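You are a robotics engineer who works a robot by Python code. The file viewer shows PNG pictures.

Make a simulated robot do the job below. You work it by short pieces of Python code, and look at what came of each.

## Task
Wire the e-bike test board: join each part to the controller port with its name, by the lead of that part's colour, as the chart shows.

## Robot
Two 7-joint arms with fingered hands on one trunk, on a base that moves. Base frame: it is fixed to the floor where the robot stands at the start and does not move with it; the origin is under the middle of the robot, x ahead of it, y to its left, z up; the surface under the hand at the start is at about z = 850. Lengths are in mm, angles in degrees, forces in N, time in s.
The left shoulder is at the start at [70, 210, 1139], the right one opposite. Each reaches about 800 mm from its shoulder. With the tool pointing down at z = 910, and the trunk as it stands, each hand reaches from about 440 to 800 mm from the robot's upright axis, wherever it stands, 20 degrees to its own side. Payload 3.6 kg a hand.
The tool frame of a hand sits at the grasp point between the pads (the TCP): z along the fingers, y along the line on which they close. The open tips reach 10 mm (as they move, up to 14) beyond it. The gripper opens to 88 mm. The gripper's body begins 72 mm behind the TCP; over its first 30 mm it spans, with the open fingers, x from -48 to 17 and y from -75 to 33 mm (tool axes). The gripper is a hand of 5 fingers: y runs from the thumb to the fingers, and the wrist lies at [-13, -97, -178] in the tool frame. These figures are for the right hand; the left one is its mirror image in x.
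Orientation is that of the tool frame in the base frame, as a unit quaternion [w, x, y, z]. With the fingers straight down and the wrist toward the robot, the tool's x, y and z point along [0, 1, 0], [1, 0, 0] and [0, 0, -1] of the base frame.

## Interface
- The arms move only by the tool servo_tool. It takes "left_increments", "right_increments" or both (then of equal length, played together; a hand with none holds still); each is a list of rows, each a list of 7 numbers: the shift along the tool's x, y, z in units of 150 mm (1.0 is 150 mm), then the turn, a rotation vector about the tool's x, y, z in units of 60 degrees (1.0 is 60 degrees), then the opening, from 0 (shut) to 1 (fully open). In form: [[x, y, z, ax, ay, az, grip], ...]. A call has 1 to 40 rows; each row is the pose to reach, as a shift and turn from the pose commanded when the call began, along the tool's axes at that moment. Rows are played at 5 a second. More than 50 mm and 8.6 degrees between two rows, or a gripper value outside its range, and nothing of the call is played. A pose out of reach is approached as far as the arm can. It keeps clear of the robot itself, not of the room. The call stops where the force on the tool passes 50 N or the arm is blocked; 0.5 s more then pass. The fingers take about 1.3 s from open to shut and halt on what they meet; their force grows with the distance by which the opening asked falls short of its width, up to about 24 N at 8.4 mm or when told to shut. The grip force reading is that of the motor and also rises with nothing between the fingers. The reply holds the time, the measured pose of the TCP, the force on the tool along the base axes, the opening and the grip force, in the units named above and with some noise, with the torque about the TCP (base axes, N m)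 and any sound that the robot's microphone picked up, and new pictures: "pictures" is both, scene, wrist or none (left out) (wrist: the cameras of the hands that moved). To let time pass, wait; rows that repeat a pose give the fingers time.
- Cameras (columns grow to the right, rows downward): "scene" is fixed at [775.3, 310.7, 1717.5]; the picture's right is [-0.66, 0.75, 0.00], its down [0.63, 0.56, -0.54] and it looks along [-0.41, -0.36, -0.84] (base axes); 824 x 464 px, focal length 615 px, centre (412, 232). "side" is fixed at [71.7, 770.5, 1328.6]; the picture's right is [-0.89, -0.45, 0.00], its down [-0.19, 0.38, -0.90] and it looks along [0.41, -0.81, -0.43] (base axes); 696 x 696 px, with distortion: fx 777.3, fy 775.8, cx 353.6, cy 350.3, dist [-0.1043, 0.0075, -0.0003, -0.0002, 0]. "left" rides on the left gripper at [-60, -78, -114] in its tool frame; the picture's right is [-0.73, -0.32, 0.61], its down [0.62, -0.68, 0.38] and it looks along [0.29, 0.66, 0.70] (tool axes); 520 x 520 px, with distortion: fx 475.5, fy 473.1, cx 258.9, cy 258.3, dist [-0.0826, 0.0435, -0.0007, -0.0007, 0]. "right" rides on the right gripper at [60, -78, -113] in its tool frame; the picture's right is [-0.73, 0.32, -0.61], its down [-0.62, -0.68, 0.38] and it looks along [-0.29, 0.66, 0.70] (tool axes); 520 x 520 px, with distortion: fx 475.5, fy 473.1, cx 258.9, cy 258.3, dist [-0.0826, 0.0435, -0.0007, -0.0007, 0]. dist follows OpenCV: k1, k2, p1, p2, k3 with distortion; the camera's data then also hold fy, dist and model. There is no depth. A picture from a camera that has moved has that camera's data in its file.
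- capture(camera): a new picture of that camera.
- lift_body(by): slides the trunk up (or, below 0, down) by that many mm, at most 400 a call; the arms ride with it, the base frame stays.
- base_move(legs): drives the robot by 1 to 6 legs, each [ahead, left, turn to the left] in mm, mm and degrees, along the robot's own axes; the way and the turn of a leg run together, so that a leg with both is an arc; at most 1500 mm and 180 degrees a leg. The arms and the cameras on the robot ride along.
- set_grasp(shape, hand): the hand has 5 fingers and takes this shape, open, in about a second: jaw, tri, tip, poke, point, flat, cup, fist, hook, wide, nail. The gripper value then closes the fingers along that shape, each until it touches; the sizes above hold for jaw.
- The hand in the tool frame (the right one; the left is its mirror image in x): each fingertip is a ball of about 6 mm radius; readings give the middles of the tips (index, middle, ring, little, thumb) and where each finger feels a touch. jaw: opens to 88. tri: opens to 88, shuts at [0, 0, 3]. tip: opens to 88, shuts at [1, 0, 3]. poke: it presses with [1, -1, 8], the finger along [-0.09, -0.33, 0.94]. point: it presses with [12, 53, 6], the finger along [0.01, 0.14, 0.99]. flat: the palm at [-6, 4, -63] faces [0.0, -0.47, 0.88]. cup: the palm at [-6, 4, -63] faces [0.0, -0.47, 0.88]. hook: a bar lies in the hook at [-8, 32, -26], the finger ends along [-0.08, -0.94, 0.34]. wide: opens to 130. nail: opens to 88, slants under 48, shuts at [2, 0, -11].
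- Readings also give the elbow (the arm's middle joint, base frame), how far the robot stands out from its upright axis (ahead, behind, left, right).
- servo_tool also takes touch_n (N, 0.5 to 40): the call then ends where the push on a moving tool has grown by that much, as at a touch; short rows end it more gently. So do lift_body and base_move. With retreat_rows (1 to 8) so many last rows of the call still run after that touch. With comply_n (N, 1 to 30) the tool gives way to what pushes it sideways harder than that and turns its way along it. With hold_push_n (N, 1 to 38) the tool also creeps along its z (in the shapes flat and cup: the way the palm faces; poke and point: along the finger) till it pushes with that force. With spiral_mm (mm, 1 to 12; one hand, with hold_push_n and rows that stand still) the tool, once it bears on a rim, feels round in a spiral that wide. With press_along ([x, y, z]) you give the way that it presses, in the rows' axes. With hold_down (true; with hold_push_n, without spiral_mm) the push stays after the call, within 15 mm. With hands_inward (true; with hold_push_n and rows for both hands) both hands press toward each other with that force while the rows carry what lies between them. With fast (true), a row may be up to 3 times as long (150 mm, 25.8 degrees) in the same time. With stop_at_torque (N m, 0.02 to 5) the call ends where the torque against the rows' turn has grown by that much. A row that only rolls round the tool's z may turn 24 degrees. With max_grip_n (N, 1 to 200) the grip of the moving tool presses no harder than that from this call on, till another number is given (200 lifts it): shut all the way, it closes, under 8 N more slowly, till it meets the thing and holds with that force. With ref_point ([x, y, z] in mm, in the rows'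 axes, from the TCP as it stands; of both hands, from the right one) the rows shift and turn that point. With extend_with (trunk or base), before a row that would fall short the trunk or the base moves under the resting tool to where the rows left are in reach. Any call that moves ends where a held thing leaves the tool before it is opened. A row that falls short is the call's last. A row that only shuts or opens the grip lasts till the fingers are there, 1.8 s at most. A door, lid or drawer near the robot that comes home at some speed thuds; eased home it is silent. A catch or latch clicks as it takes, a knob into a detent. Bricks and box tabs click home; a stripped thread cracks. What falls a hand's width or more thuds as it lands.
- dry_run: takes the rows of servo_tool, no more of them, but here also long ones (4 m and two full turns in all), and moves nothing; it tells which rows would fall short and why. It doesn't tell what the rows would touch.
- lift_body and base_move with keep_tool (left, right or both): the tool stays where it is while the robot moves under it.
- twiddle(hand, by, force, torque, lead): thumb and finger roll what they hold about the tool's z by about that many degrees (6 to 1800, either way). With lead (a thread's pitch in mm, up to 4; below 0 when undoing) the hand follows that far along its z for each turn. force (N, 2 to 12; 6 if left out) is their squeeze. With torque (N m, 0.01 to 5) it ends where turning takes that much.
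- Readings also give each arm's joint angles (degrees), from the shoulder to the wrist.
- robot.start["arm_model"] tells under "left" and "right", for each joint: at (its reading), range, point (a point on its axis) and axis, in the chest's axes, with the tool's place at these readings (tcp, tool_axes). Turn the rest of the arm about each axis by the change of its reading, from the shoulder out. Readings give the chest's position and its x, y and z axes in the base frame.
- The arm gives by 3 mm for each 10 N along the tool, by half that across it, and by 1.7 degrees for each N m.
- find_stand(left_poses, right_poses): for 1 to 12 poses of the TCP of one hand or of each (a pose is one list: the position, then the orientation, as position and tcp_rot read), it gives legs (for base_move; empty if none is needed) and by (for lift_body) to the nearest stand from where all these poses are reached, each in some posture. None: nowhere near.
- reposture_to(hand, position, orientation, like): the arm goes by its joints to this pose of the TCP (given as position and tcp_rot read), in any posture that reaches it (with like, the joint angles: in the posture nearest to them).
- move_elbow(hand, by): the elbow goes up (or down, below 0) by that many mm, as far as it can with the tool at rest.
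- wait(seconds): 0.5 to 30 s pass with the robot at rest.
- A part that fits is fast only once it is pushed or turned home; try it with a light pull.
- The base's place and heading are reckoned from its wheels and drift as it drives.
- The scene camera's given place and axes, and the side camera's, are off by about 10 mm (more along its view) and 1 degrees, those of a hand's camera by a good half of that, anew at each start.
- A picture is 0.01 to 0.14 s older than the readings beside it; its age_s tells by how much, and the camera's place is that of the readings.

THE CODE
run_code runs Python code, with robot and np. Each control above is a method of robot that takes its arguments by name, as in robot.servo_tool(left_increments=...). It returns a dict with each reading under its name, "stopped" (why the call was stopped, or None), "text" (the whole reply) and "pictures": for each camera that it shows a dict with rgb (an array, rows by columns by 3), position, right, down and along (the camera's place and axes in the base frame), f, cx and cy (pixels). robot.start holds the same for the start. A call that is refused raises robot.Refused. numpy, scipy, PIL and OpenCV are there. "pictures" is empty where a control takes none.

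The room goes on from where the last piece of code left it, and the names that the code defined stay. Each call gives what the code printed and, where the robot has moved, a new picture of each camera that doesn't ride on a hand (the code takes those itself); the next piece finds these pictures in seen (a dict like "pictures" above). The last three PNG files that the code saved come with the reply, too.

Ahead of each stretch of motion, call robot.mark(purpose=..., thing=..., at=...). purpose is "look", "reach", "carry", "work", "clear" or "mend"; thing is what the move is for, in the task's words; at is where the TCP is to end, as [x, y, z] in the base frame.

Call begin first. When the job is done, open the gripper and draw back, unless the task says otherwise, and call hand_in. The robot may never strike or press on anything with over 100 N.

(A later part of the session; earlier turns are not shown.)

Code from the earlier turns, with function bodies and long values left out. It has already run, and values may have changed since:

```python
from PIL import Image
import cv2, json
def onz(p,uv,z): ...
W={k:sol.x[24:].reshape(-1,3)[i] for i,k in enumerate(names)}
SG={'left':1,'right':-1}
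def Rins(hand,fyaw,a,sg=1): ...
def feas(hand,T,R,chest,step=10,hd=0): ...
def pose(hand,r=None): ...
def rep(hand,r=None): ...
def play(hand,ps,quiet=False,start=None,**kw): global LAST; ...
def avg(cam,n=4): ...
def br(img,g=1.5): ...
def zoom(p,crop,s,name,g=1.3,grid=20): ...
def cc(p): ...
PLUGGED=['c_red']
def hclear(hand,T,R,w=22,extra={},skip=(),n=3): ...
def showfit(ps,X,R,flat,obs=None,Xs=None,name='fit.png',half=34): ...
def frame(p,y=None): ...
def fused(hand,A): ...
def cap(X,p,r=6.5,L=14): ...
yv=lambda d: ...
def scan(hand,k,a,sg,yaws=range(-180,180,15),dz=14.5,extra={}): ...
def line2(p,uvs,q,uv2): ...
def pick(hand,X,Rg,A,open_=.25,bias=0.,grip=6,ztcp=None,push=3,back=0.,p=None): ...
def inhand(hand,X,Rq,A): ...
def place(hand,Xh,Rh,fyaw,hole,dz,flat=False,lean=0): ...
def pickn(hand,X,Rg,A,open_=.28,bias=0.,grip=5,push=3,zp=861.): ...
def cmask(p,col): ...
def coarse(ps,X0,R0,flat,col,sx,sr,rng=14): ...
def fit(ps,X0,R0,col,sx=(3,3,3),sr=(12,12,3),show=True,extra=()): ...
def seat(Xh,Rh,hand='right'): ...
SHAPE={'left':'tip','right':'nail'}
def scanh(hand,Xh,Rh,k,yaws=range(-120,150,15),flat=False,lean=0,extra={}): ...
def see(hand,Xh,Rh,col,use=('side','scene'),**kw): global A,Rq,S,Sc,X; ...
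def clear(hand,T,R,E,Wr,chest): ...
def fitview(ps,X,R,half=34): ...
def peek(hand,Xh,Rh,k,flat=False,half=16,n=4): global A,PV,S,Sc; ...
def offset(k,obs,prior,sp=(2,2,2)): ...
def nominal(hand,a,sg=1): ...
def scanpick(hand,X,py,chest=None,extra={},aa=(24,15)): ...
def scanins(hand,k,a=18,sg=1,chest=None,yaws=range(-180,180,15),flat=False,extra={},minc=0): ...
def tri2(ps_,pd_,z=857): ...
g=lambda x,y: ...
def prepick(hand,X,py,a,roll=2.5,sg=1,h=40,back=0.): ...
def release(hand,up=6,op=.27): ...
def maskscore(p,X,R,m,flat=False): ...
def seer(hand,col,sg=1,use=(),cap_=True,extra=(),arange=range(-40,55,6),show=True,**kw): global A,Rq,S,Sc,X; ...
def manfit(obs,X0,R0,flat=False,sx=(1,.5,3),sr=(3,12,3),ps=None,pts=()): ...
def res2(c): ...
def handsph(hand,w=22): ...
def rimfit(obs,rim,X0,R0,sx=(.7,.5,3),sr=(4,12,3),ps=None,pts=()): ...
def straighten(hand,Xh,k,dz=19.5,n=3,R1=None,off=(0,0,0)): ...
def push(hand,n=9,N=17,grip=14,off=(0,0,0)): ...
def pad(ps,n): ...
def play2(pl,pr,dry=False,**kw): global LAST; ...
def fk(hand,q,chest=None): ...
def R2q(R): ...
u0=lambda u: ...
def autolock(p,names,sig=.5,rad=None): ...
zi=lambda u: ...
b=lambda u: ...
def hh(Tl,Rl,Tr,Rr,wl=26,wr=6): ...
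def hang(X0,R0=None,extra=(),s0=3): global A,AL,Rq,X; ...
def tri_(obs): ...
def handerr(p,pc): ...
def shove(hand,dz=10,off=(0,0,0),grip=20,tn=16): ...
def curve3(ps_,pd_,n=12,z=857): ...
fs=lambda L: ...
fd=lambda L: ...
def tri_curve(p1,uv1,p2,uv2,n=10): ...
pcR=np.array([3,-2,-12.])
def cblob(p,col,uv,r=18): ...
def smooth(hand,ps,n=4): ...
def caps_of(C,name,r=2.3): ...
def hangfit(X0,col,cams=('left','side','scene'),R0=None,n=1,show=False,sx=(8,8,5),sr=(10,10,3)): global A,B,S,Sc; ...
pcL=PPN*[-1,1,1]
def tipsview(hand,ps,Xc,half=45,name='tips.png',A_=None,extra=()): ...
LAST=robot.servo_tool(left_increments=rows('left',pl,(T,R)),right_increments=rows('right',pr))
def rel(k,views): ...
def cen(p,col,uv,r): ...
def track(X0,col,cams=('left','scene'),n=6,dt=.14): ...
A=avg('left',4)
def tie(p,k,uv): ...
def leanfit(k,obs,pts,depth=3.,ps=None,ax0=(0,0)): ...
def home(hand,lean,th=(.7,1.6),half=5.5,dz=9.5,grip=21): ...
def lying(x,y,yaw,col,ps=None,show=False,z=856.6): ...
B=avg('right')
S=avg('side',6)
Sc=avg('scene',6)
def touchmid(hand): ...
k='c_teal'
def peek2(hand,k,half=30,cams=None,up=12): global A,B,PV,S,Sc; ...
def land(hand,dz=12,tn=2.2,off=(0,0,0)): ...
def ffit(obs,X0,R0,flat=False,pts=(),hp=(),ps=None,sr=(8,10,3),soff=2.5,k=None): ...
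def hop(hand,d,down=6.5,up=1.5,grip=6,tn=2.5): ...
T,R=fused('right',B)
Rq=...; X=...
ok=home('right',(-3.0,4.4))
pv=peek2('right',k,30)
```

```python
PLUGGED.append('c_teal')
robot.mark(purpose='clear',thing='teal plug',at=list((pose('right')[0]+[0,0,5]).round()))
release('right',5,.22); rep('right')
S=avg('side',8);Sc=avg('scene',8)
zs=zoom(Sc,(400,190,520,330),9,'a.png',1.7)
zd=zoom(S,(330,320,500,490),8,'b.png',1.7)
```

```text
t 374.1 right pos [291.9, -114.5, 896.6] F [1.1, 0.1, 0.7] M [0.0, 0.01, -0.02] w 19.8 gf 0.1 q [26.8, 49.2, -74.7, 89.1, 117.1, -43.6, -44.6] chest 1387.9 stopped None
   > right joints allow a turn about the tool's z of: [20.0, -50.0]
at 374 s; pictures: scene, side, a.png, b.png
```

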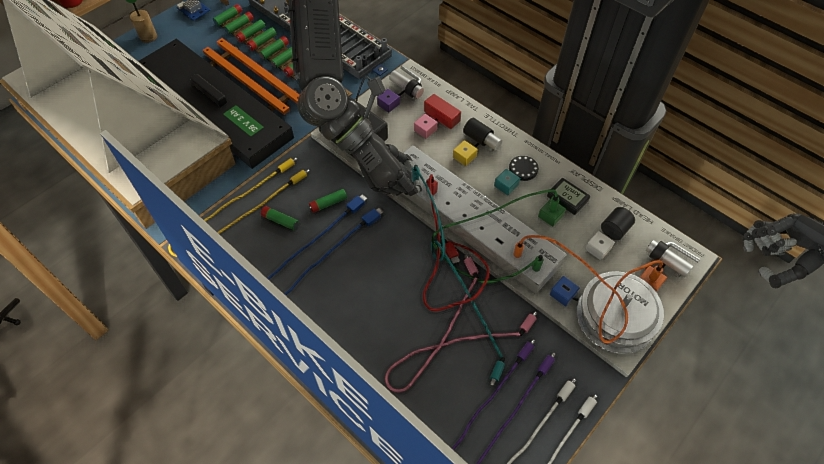

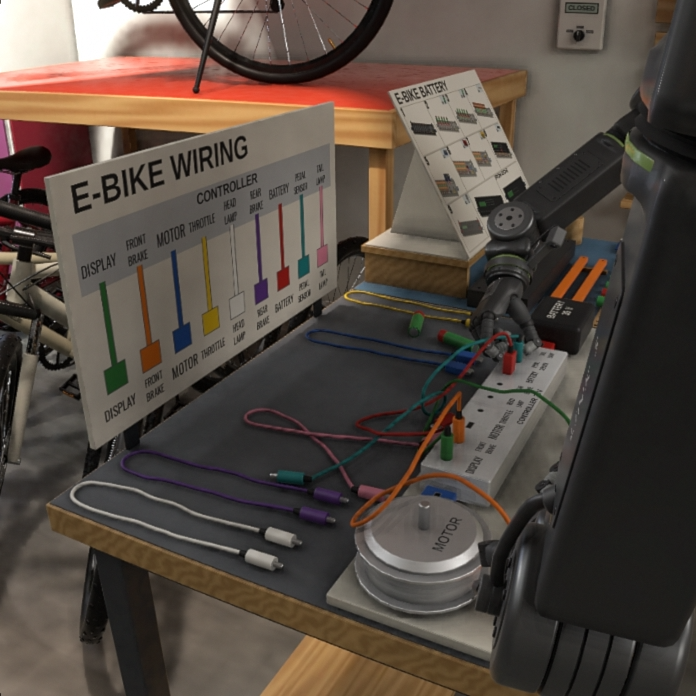

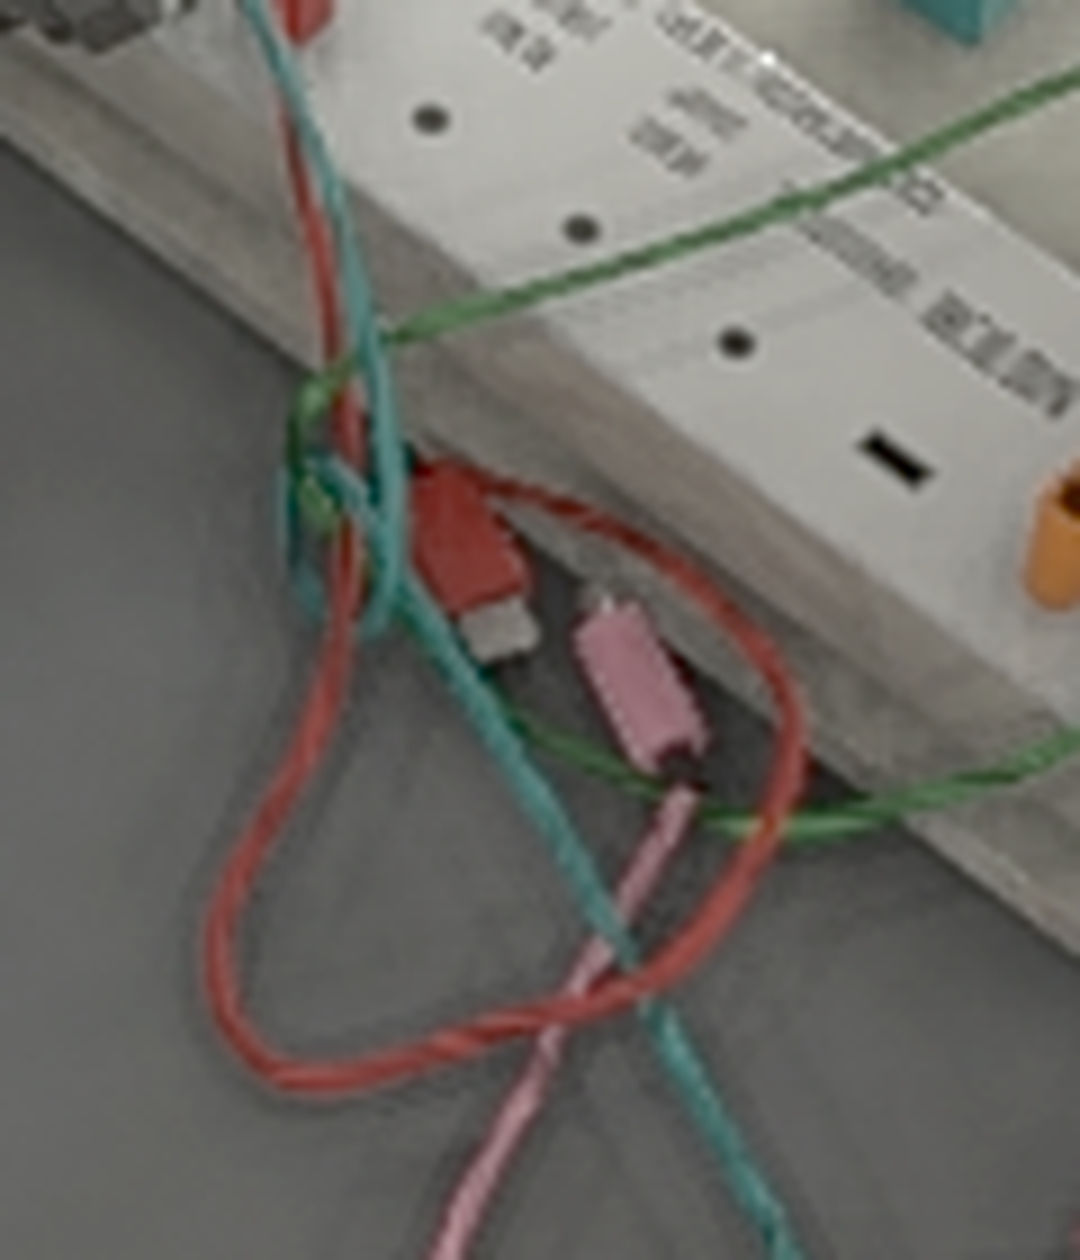

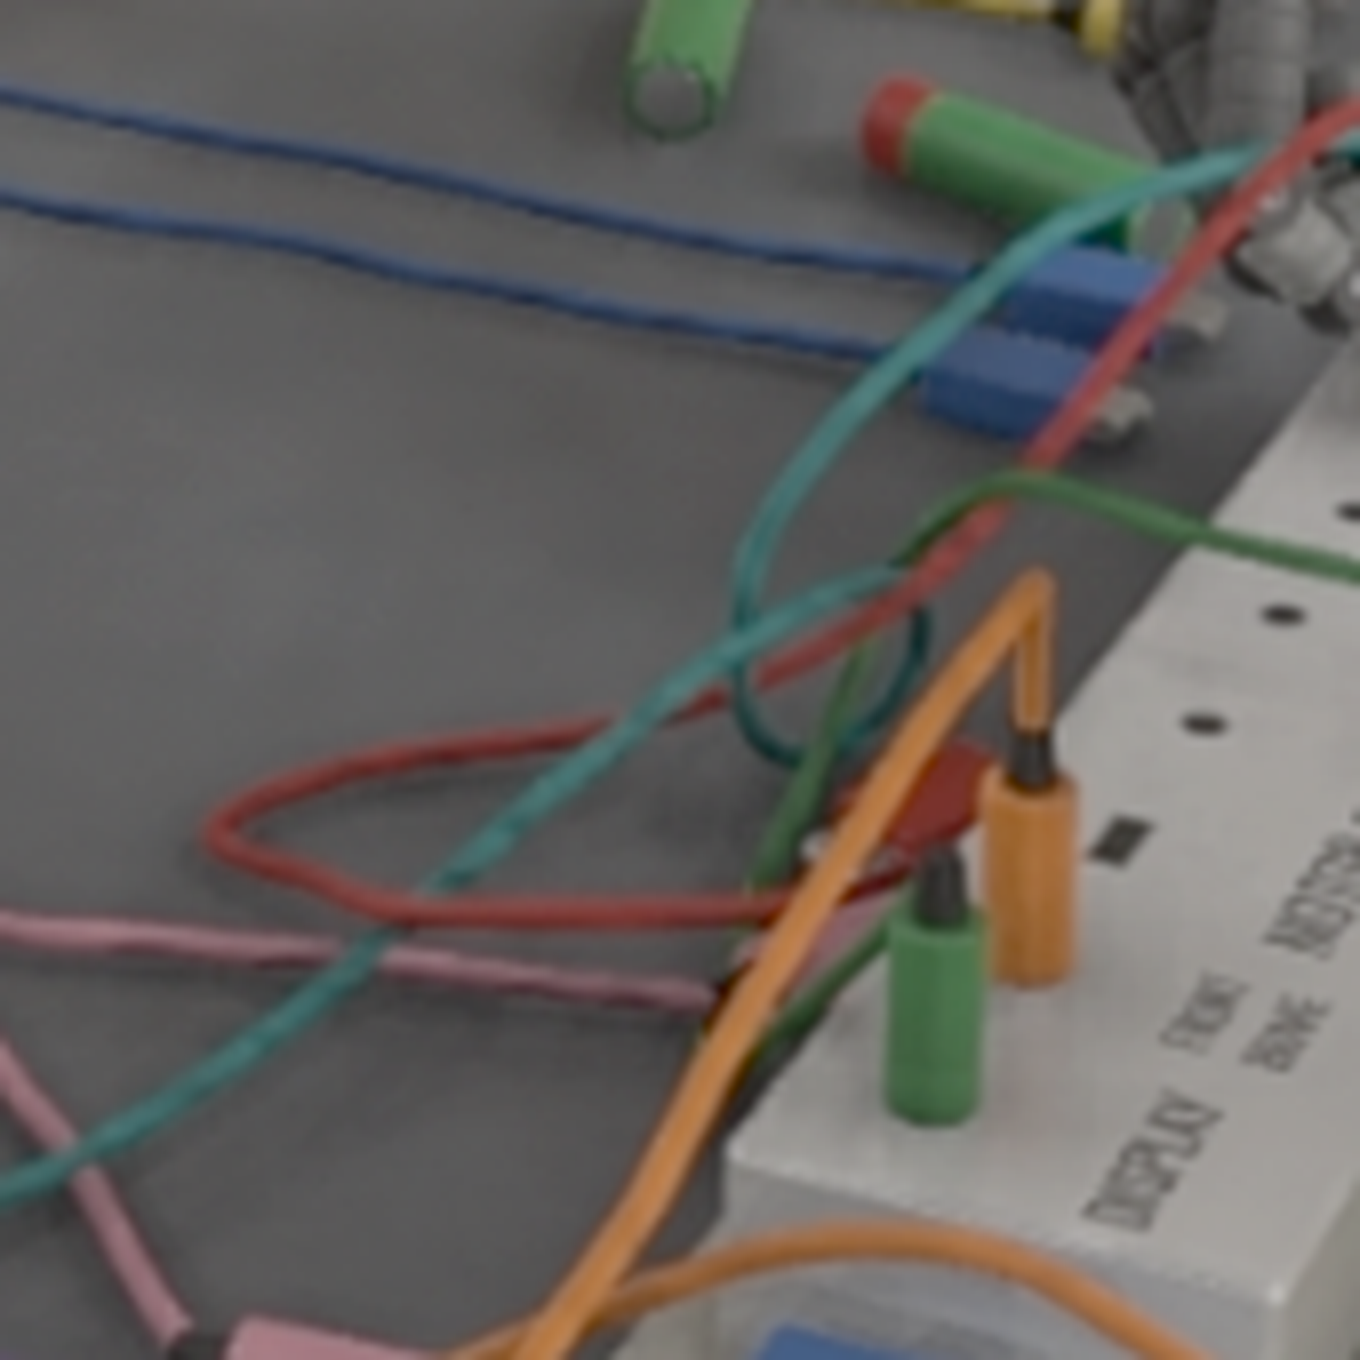

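```python
print(pcR,pcL)
def flatscan(hand,k,shape,w=18.4,yaws=(0,180),up=4,extra={}):
    old=SHAPE[hand]; SHAPE[hand]=shape; pc=(np.array([1.2,0,-11.3]) if shape=='nail' else np.array([1.,0,3]))*[-SG[hand],1,1]
    for y in yaws:
        for sg in(1,-1):
            out=[]
            for a in(25,37,50,60):
                R=Rins(hand,y,a,sg); T=W[k]+[0,0,14+up]-R@pc; m=int(min(feas(hand,T,R,LAST['chest position'],15)[0],feas(hand,T+[0,0,40],R,LAST['chest position'],15)[0]))
                if m>0: c=hclear(hand,T,R,w-3,extra,(k,),1)[0]; out.append('a%d m%d c%.0f %s'%(a,m,c[0],c[1]))
            if out: print(hand,k,shape,'heading',y,'sg',sg,' | '.join(out))
    SHAPE[hand]=old
for k_ in('p_red','p_blue','c_blue'):
    for h in('right','left'):
        for sh in('tip','nail'): flatscan(h,k_,sh)
        flatscan(h,k_,'nail',12,(90,-90))
```

```text
[  3.  -2. -12.] [ -1.2   0.  -11.3]
right p_red tip heading 0 sg 1 a25 m29 c-2 rb | a37 m23 c3 batt | a50 m19 c4 batt | a60 m18 c4 batt
right p_red tip heading 0 sg -1 a25 m16 c-3 batt | a37 m18 c-2 batt | a50 m8 c-1 batt | a60 m4 c2 batt
right p_red tip heading 180 sg -1 a37 m9 c3 batt | a50 m22 c4 batt | a60 m25 c4 batt
right p_red nail heading 0 sg 1 a25 m23 c-7 batt | a37 m25 c-7 batt | a50 m22 c-7 batt | a60 m21 c-7 batt
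right p_red nail heading 0 sg -1 a25 m19 c-4 batt | a37 m13 c-4 batt | a50 m11 c-3 batt | a60 m6 c-3 batt
right p_red nail heading 180 sg -1 a37 m10 c-7 batt | a50 m23 c-7 batt | a60 m26 c-7 batt
right p_red nail heading 90 sg 1 a25 m7 c-5 batt | a37 m13 c1 batt | a50 m21 c7 batt | a60 m18 c11 batt
right p_red nail heading 90 sg -1 a25 m25 c-15 batt | a37 m36 c-10 batt | a50 m27 c-9 batt | a60 m22 c-8 batt
right p_red nail heading -90 sg 1 a25 m5 c4 p_yellow | a37 m12 c12 ctl | a50 m19 c16 ctl | a60 m17 c17 batt
right p_red nail heading -90 sg -1 a60 m4 c-4 ctl
left p_red tip heading 0 sg 1 a25 m20 c-2 thr | a37 m22 c0 batt | a50 m22 c2 batt | a60 m23 c2 batt
left p_red tip heading 180 sg -1 a50 m7 c-1 batt | a60 m14 c2 batt
left p_red nail heading 0 sg 1 a25 m20 c-8 batt | a37 m21 c-6 batt | a50 m22 c-5 batt | a60 m22 c-5 batt
left p_red nail heading 180 sg -1 a50 m7 c-3 batt | a60 m13 c-3 batt
left p_red nail heading -90 sg 1 a25 m16 c-4 in_c_teal | a37 m16 c6 cord_c_teal | a50 m13 c16 ctl | a60 m8 c17 batt
left p_red nail heading -90 sg -1 a25 m25 c-14 ctl | a37 m28 c-9 ctl | a50 m25 c-8 ctl | a60 m19 c-4 ctl
right p_blue tip heading 0 sg 1 a25 m24 c-4 motor | a37 m25 c-2 motor | a50 m26 c-1 motor | a60 m24 c-0 motor
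right p_blue tip heading 180 sg -1 a50 m12 c-3 motor | a60 m18 c0 motor
right p_blue nail heading 0 sg 1 a25 m23 c-7 motor | a37 m24 c-7 motor | a50 m25 c-6 motor | a60 m25 c-6 motor
right p_blue nail heading 180 sg -1 a50 m12 c-7 motor | a60 m17 c-6 motor
right p_blue nail heading 90 sg 1 a25 m20 c-8 in_c_green | a37 m20 c-10 cord_c_green | a50 m17 c-2 cord_c_green | a60 m13 c8 cord_c_green
right p_blue nail heading 90 sg -1 a25 m25 c-18 in_c_green | a37 m30 c-10 cord_c_green | a50 m28 c-8 ctl | a60 m22 c-9 cord_c_green
left p_blue tip heading 0 sg 1 a25 m28 c-2 fb | a37 m22 c1 motor | a50 m18 c1 motor | a60 m17 c1 motor
left p_blue tip heading 0 sg -1 a25 m5 c-7 motor | a37 m7 c-5 motor | a50 m6 c-3 motor | a60 m2 c0 motor
left p_blue tip heading 180 sg -1 a37 m11 c0 motor | a50 m23 c1 motor | a60 m26 c1 motor
left p_blue nail heading 0 sg 1 a25 m23 c-7 fb | a37 m24 c-7 motor | a50 m21 c-6 motor | a60 m20 c-6 motor
left p_blue nail heading 0 sg -1 a25 m10 c-8 motor | a37 m11 c-7 motor | a50 m9 c-7 motor | a60 m5 c-6 motor
left p_blue nail heading 180 sg -1 a37 m11 c-7 motor | a50 m24 c-6 motor | a60 m26 c-6 motor
left p_blue nail heading 90 sg 1 a25 m4 c-18 in_c_green | a37 m4 c-12 cord_c_green | a50 m8 c-3 cord_c_green | a60 m14 c7 cord_c_green
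left p_blue nail heading 90 sg -1 a60 m3 c-8 in_c_green
left p_blue nail heading -90 sg 1 a25 m9 c-4 motor | a37 m15 c2 motor | a50 m22 c5 motor | a60 m21 c8 motor
left p_blue nail heading -90 sg -1 a25 m25 c-15 motor | a37 m34 c-15 shaft | a50 m26 c-10 shaft | a60 m21 c-8 motor
right c_blue tip heading 0 sg 1 a25 m34 c5 in_c_orange | a37 m29 c5 in_c_orange | a50 m25 c4 in_c_orange | a60 m25 c3 cord_c_orange
right c_blue tip heading 180 sg -1 a37 m21 c4 in_c_orange | a50 m33 c3 in_c_orange | a60 m37 c2 in_c_orange
right c_blue nail heading 0 sg 1 a25 m35 c-1 in_c_orange | a37 m31 c-1 in_c_orange | a50 m28 c-1 in_c_orange | a60 m28 c-1 in_c_orange
right c_blue nail heading 180 sg -1 a25 m4 c-2 ctl | a37 m22 c-2 in_c_orange | a50 m34 c-3 in_c_orange | a60 m36 c-4 in_c_orange
right c_blue nail heading 90 sg 1 a25 m26 c10 ctl | a37 m31 c10 ctl | a50 m31 c10 ctl | a60 m27 c9 cord_c_orange
right c_blue nail heading 90 sg -1 a25 m36 c-9 ctl | a37 m33 c-8 ctl | a50 m29 c-1 ctl | a60 m28 c7 ctl
left c_blue tip heading 0 sg 1 a25 m25 c2 hl | a37 m19 c7 in_c_orange | a50 m15 c6 in_c_orange | a60 m15 c5 in_c_orange
left c_blue tip heading 180 sg -1 a25 m3 c7 in_c_orange | a37 m19 c7 in_c_orange | a50 m30 c6 in_c_orange | a60 m32 c6 in_c_orange
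left c_blue nail heading 0 sg 1 a25 m27 c-7 in_c_orange | a37 m22 c-8 in_c_orange | a50 m18 c-9 in_c_orange | a60 m18 c-10 in_c_orange
left c_blue nail heading 180 sg -1 a25 m5 c-7 in_c_orange | a37 m19 c-7 in_c_orange | a50 m31 c-8 in_c_orange | a60 m32 c-9 in_c_orange
left c_blue nail heading 90 sg -1 a60 m2 c7 ctl
left c_blue nail heading -90 sg 1 a25 m20 c-9 cord_c_green | a37 m24 c-0 cord_c_orange | a50 m27 c2 cord_c_orange | a60 m27 c8 cord_c_orange
left c_blue nail heading -90 sg -1 a25 m35 c-15 in_c_green | a37 m28 c-14 in_c_green | a50 m22 c-10 cord_c_green | a60 m18 c-8 in_c_orange
at 374 s; pictures: none, as the robot has not moved
```

```python
R2c=tri_curve(S,[zd(*u) for u in[(215,835),(300,875),(390,912),(550,914),(700,912),(790,903),(850,890),(910,868)]],Sc,[zs(*u) for u in[(215,950),(250,1050),(330,1085),(450,1045),(560,1010),(650,985),(720,920),(775,830),(797,740),(770,655),(700,580),(600,520),(480,480),(410,460)]],14); print(R2c.round(0))
T2c=tri_curve(S,[zd(*u) for u in[(0,1195),(200,1080),(370,945),(500,830),(650,720),(780,620),(890,575)]],Sc,[zs(*u) for u in[(800,1260),(700,1090),(630,960),(540,800),(440,640),(380,540),(320,465)]],8); print(T2c.round(0))
print(onz(cc(Sc),zs(465,540),858),onz(cc(Sc),zs(505,635),858),onz(cc(Sc),zs(410,460),860))
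```

```text
[[435.  63. 859.   0.]
 [423.  71. 863.   0.]
 [410.  79. 866.   0.]
 [397.  90. 872.   0.]
 [387.  93. 875.   0.]
 [378.  95. 879.   0.]
 [370.  93. 880.   0.]
 [362.  92. 881.   0.]
 [355.  89. 882.   0.]
 [348.  86. 882.   0.]
 [342.  81. 882.   0.]
 [336.  74. 881.   0.]
 [332.  66. 880.   0.]
 [328.  54. 878.   0.]]
[[416. 147. 857.  19.]
 [409. 138. 861.   0.]
 [401. 115. 864.   0.]
 [393.  92. 870.   0.]
 [386.  69. 877.   0.]
 [377.  44. 881.   0.]
 [369.  17. 886.   0.]
 [359. -14. 885.   0.]]
[339.55   5.96 858.  ] [349.88  24.37 858.  ] [334.38 -12.   860.  ]
at 374 s; pictures: none, as the robot has not moved
```

```python
zs=zoom(Sc,(490,220,690,360),7,'a.png',1.5); zd=zoom(S,(335,380,545,560),7,'b.png',1.5)
```

```text
at 374 s; pictures: a.png, b.png
```

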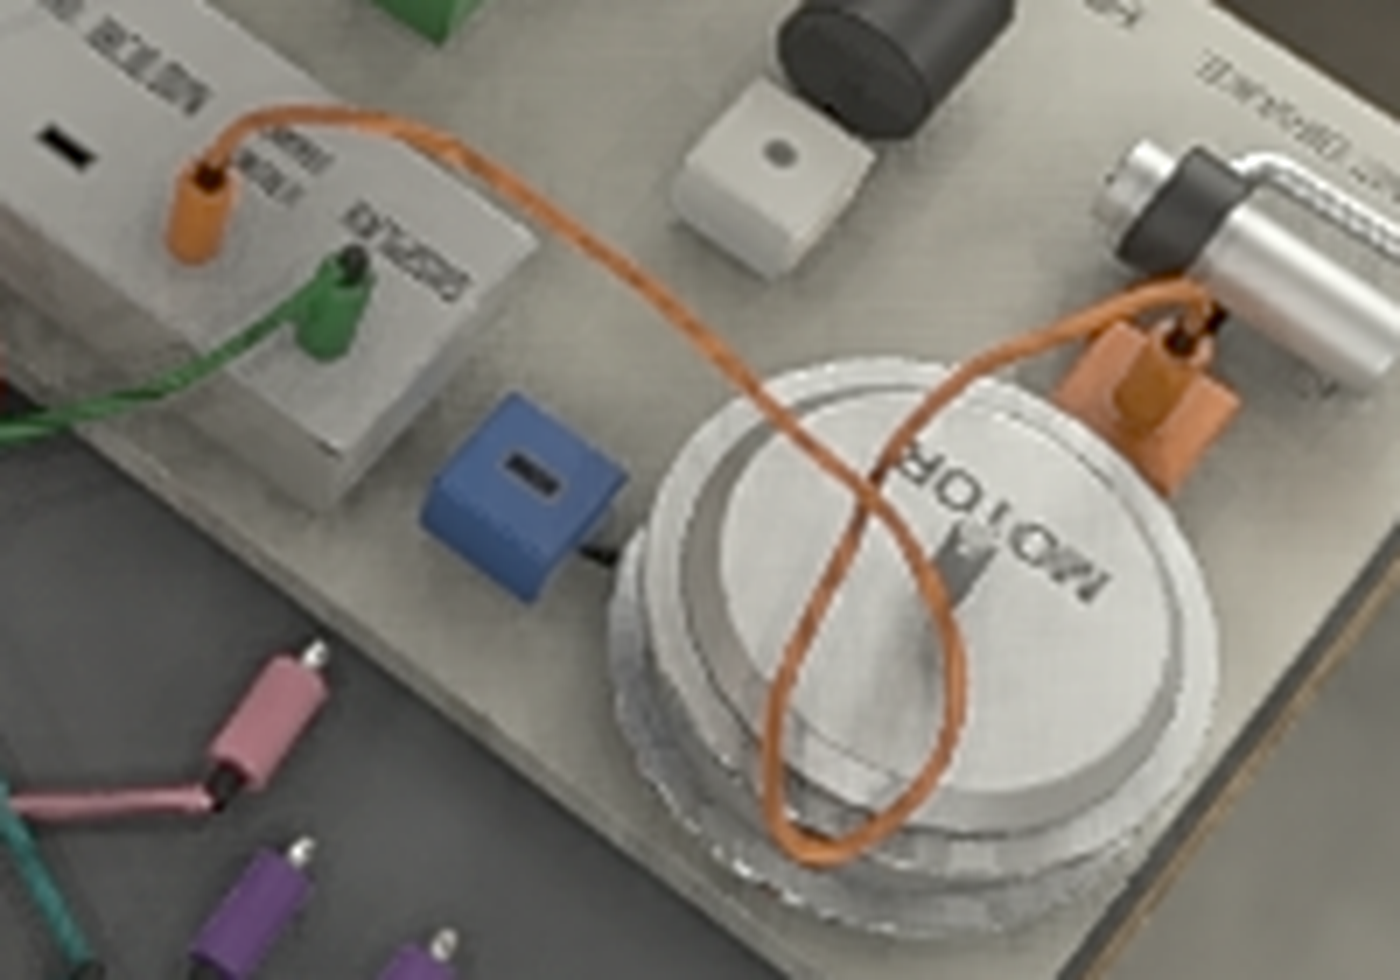

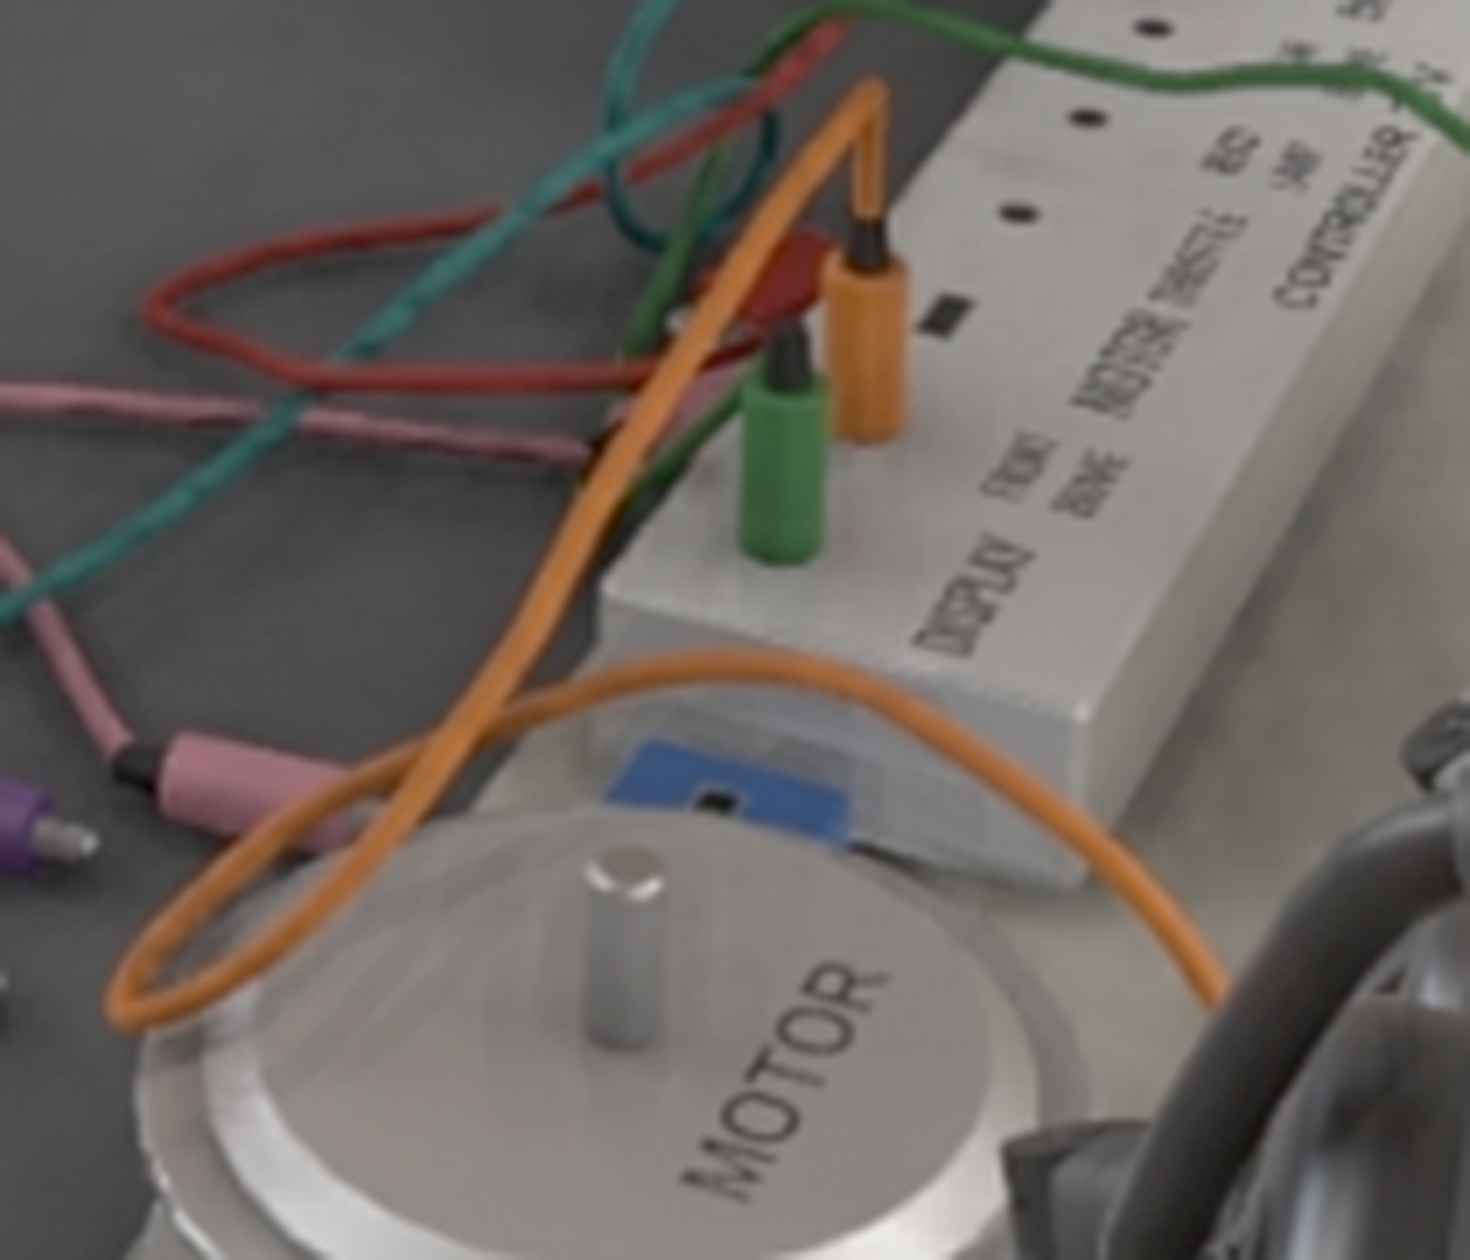

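```python
S=avg('side',8);Sc=avg('scene',8);A=avg('left',3);B=avg('right',3)
Image.fromarray(cv2.resize(br(Sc['rgb'],1.3),None,fx=2,fy=2,interpolation=cv2.INTER_CUBIC)).save('sc.png')
Image.fromarray(cv2.resize(br(S['rgb'],1.3),None,fx=2,fy=2,interpolation=cv2.INTER_CUBIC)).save('sd.png')
Image.fromarray(cv2.resize(np.hstack([br(A['rgb'],1.3),br(B['rgb'],1.3)]),None,fx=1.6,fy=1.6,interpolation=cv2.INTER_CUBIC)).save('hands.png')
```

```text
at 374 s; pictures: sc.png, sd.png, hands.png
```

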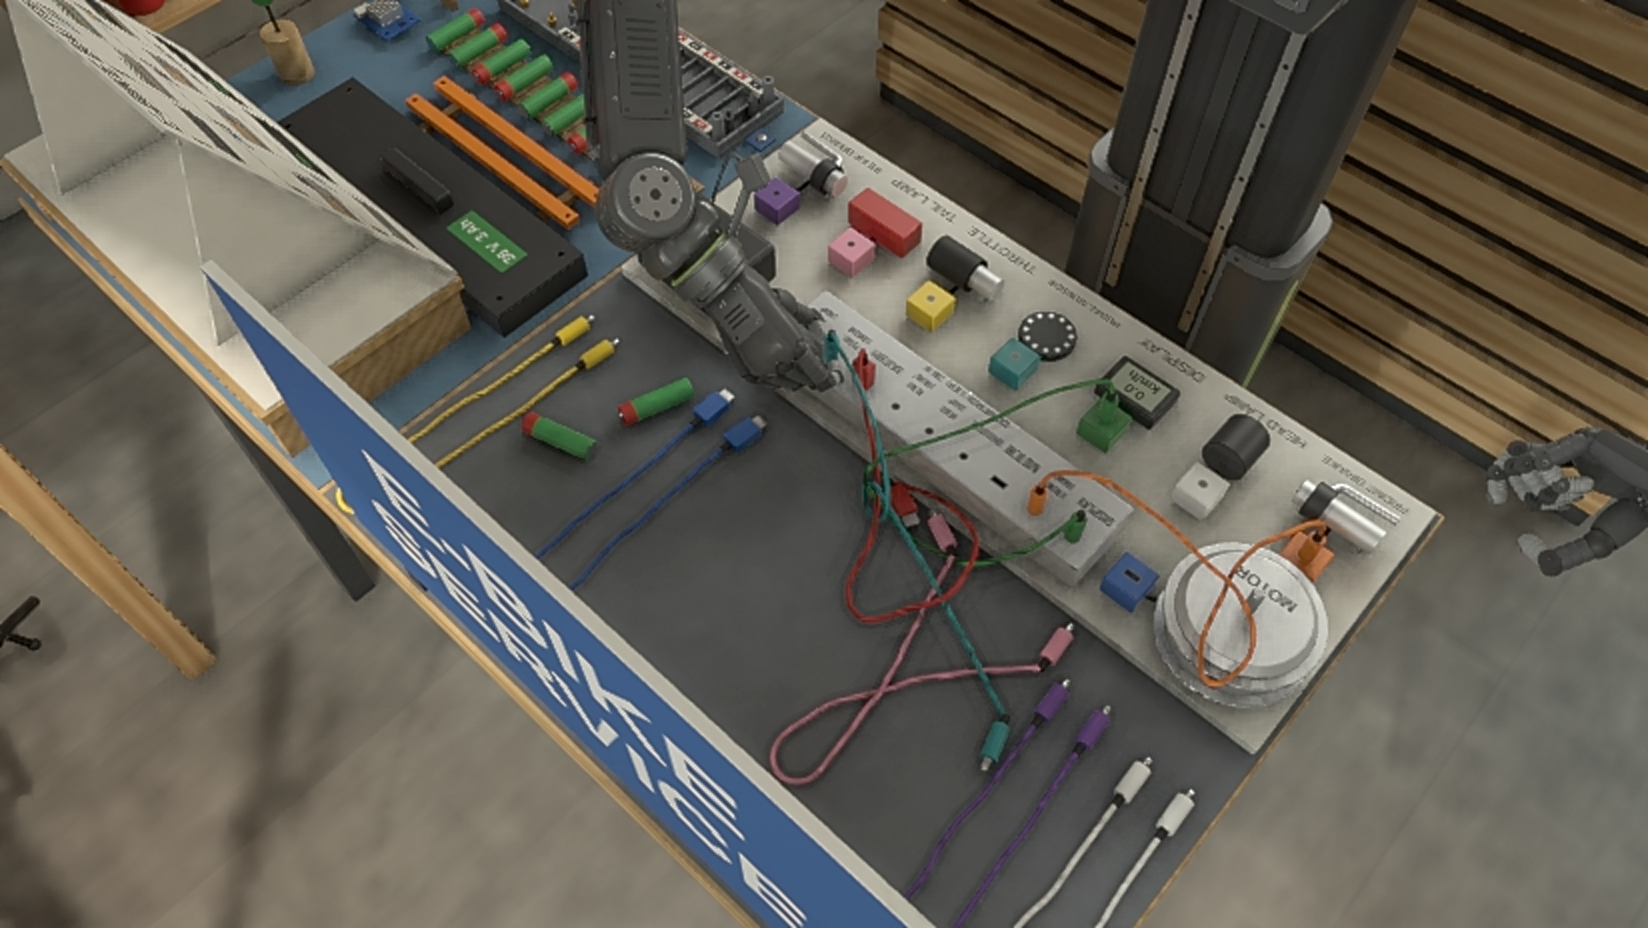

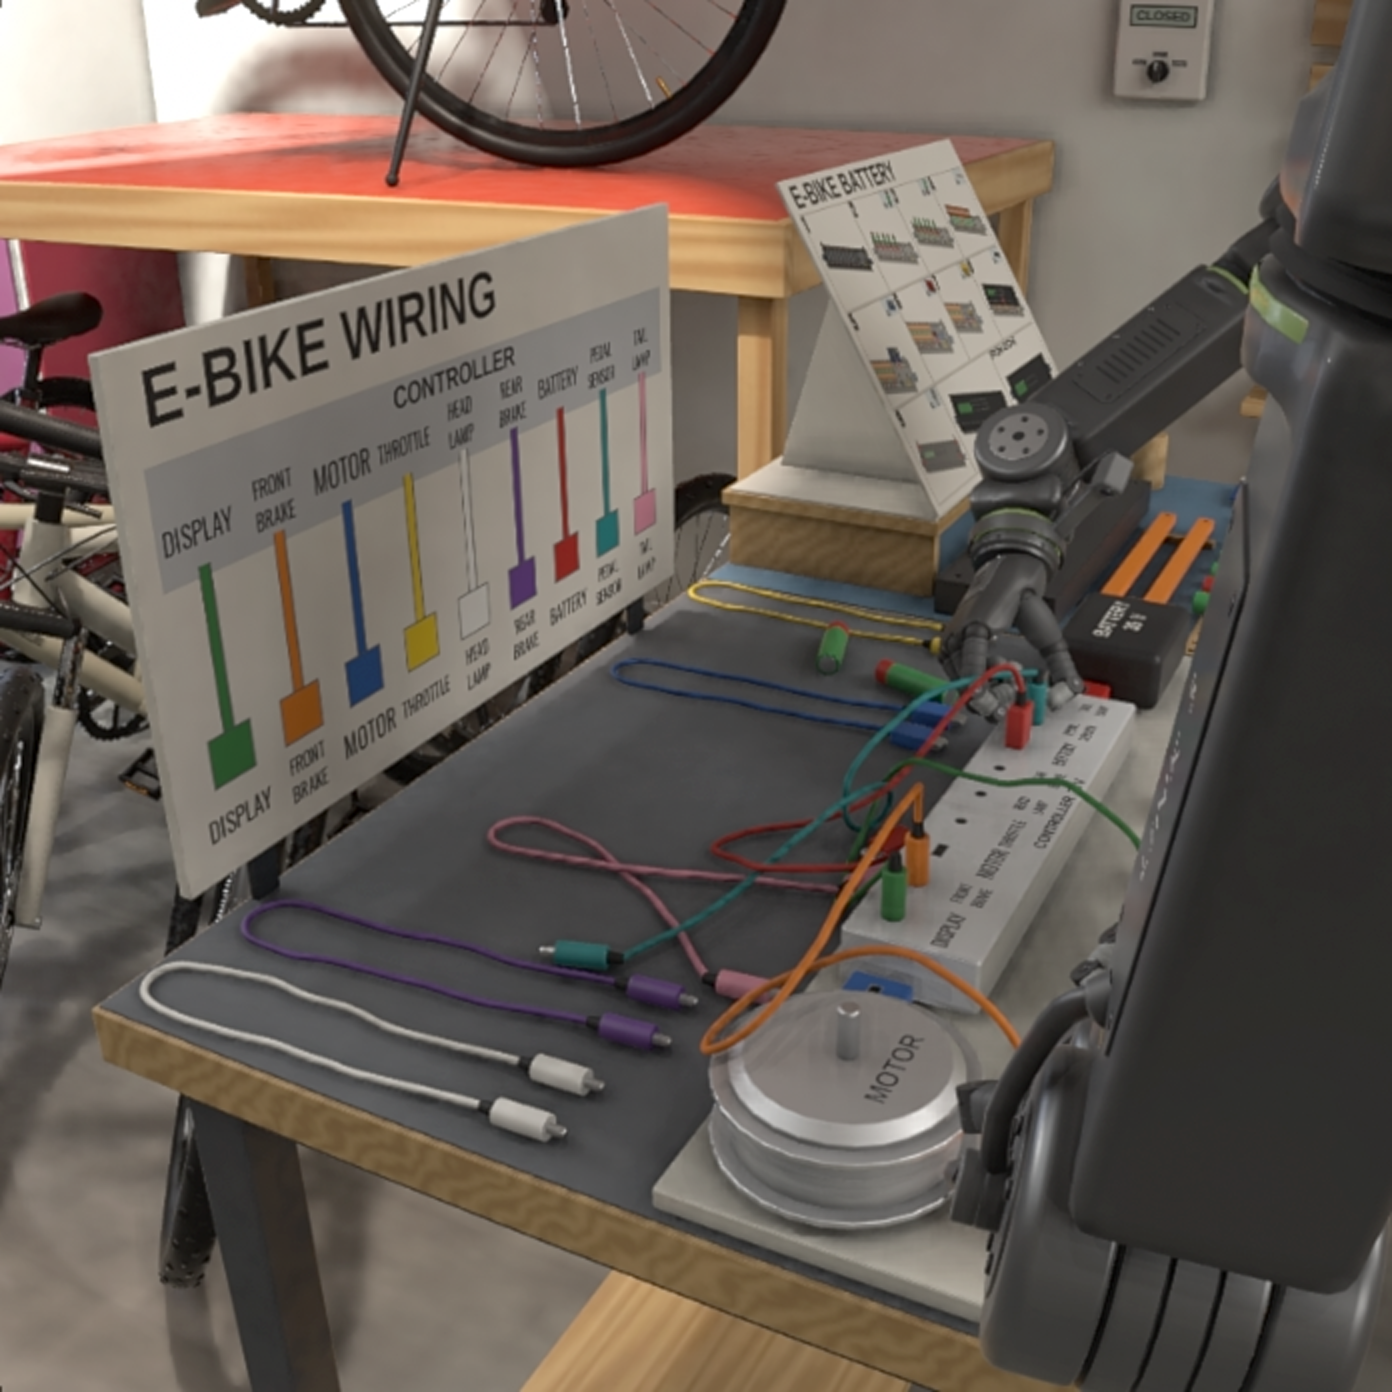

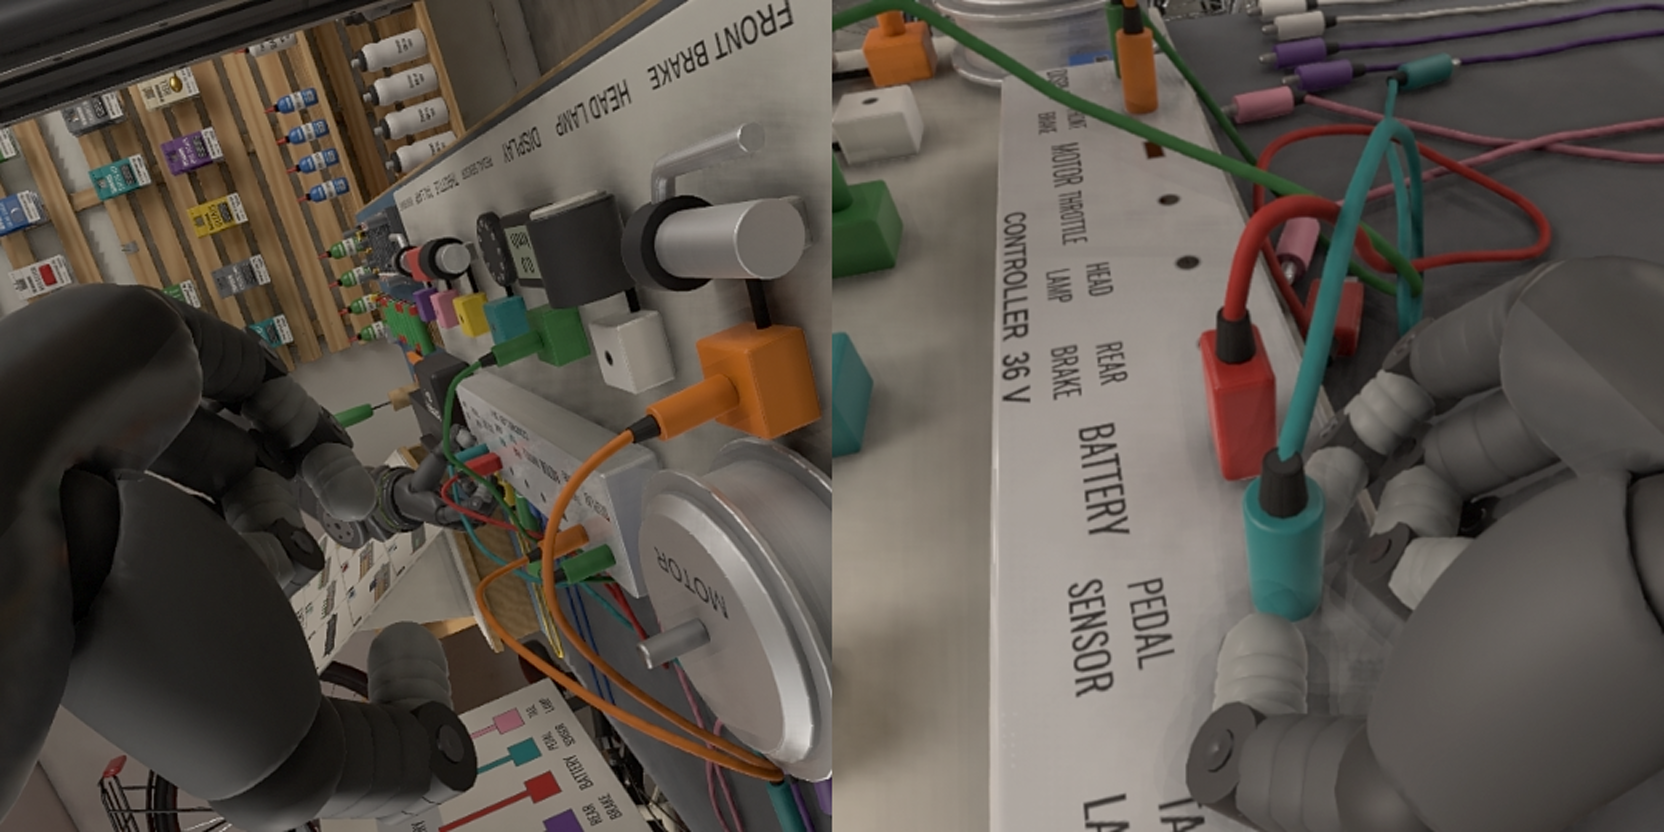

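```python
zs=zoom(Sc,(400,160,540,340),8,'zs.png',1.6); zd=zoom(S,(330,320,520,480),8,'zd.png',1.6); zb=zoom(B,(220,30,470,260),6,'zb.png',1.6)
```

```text
at 374 s; pictures: zs.png, zd.png, zb.png
```

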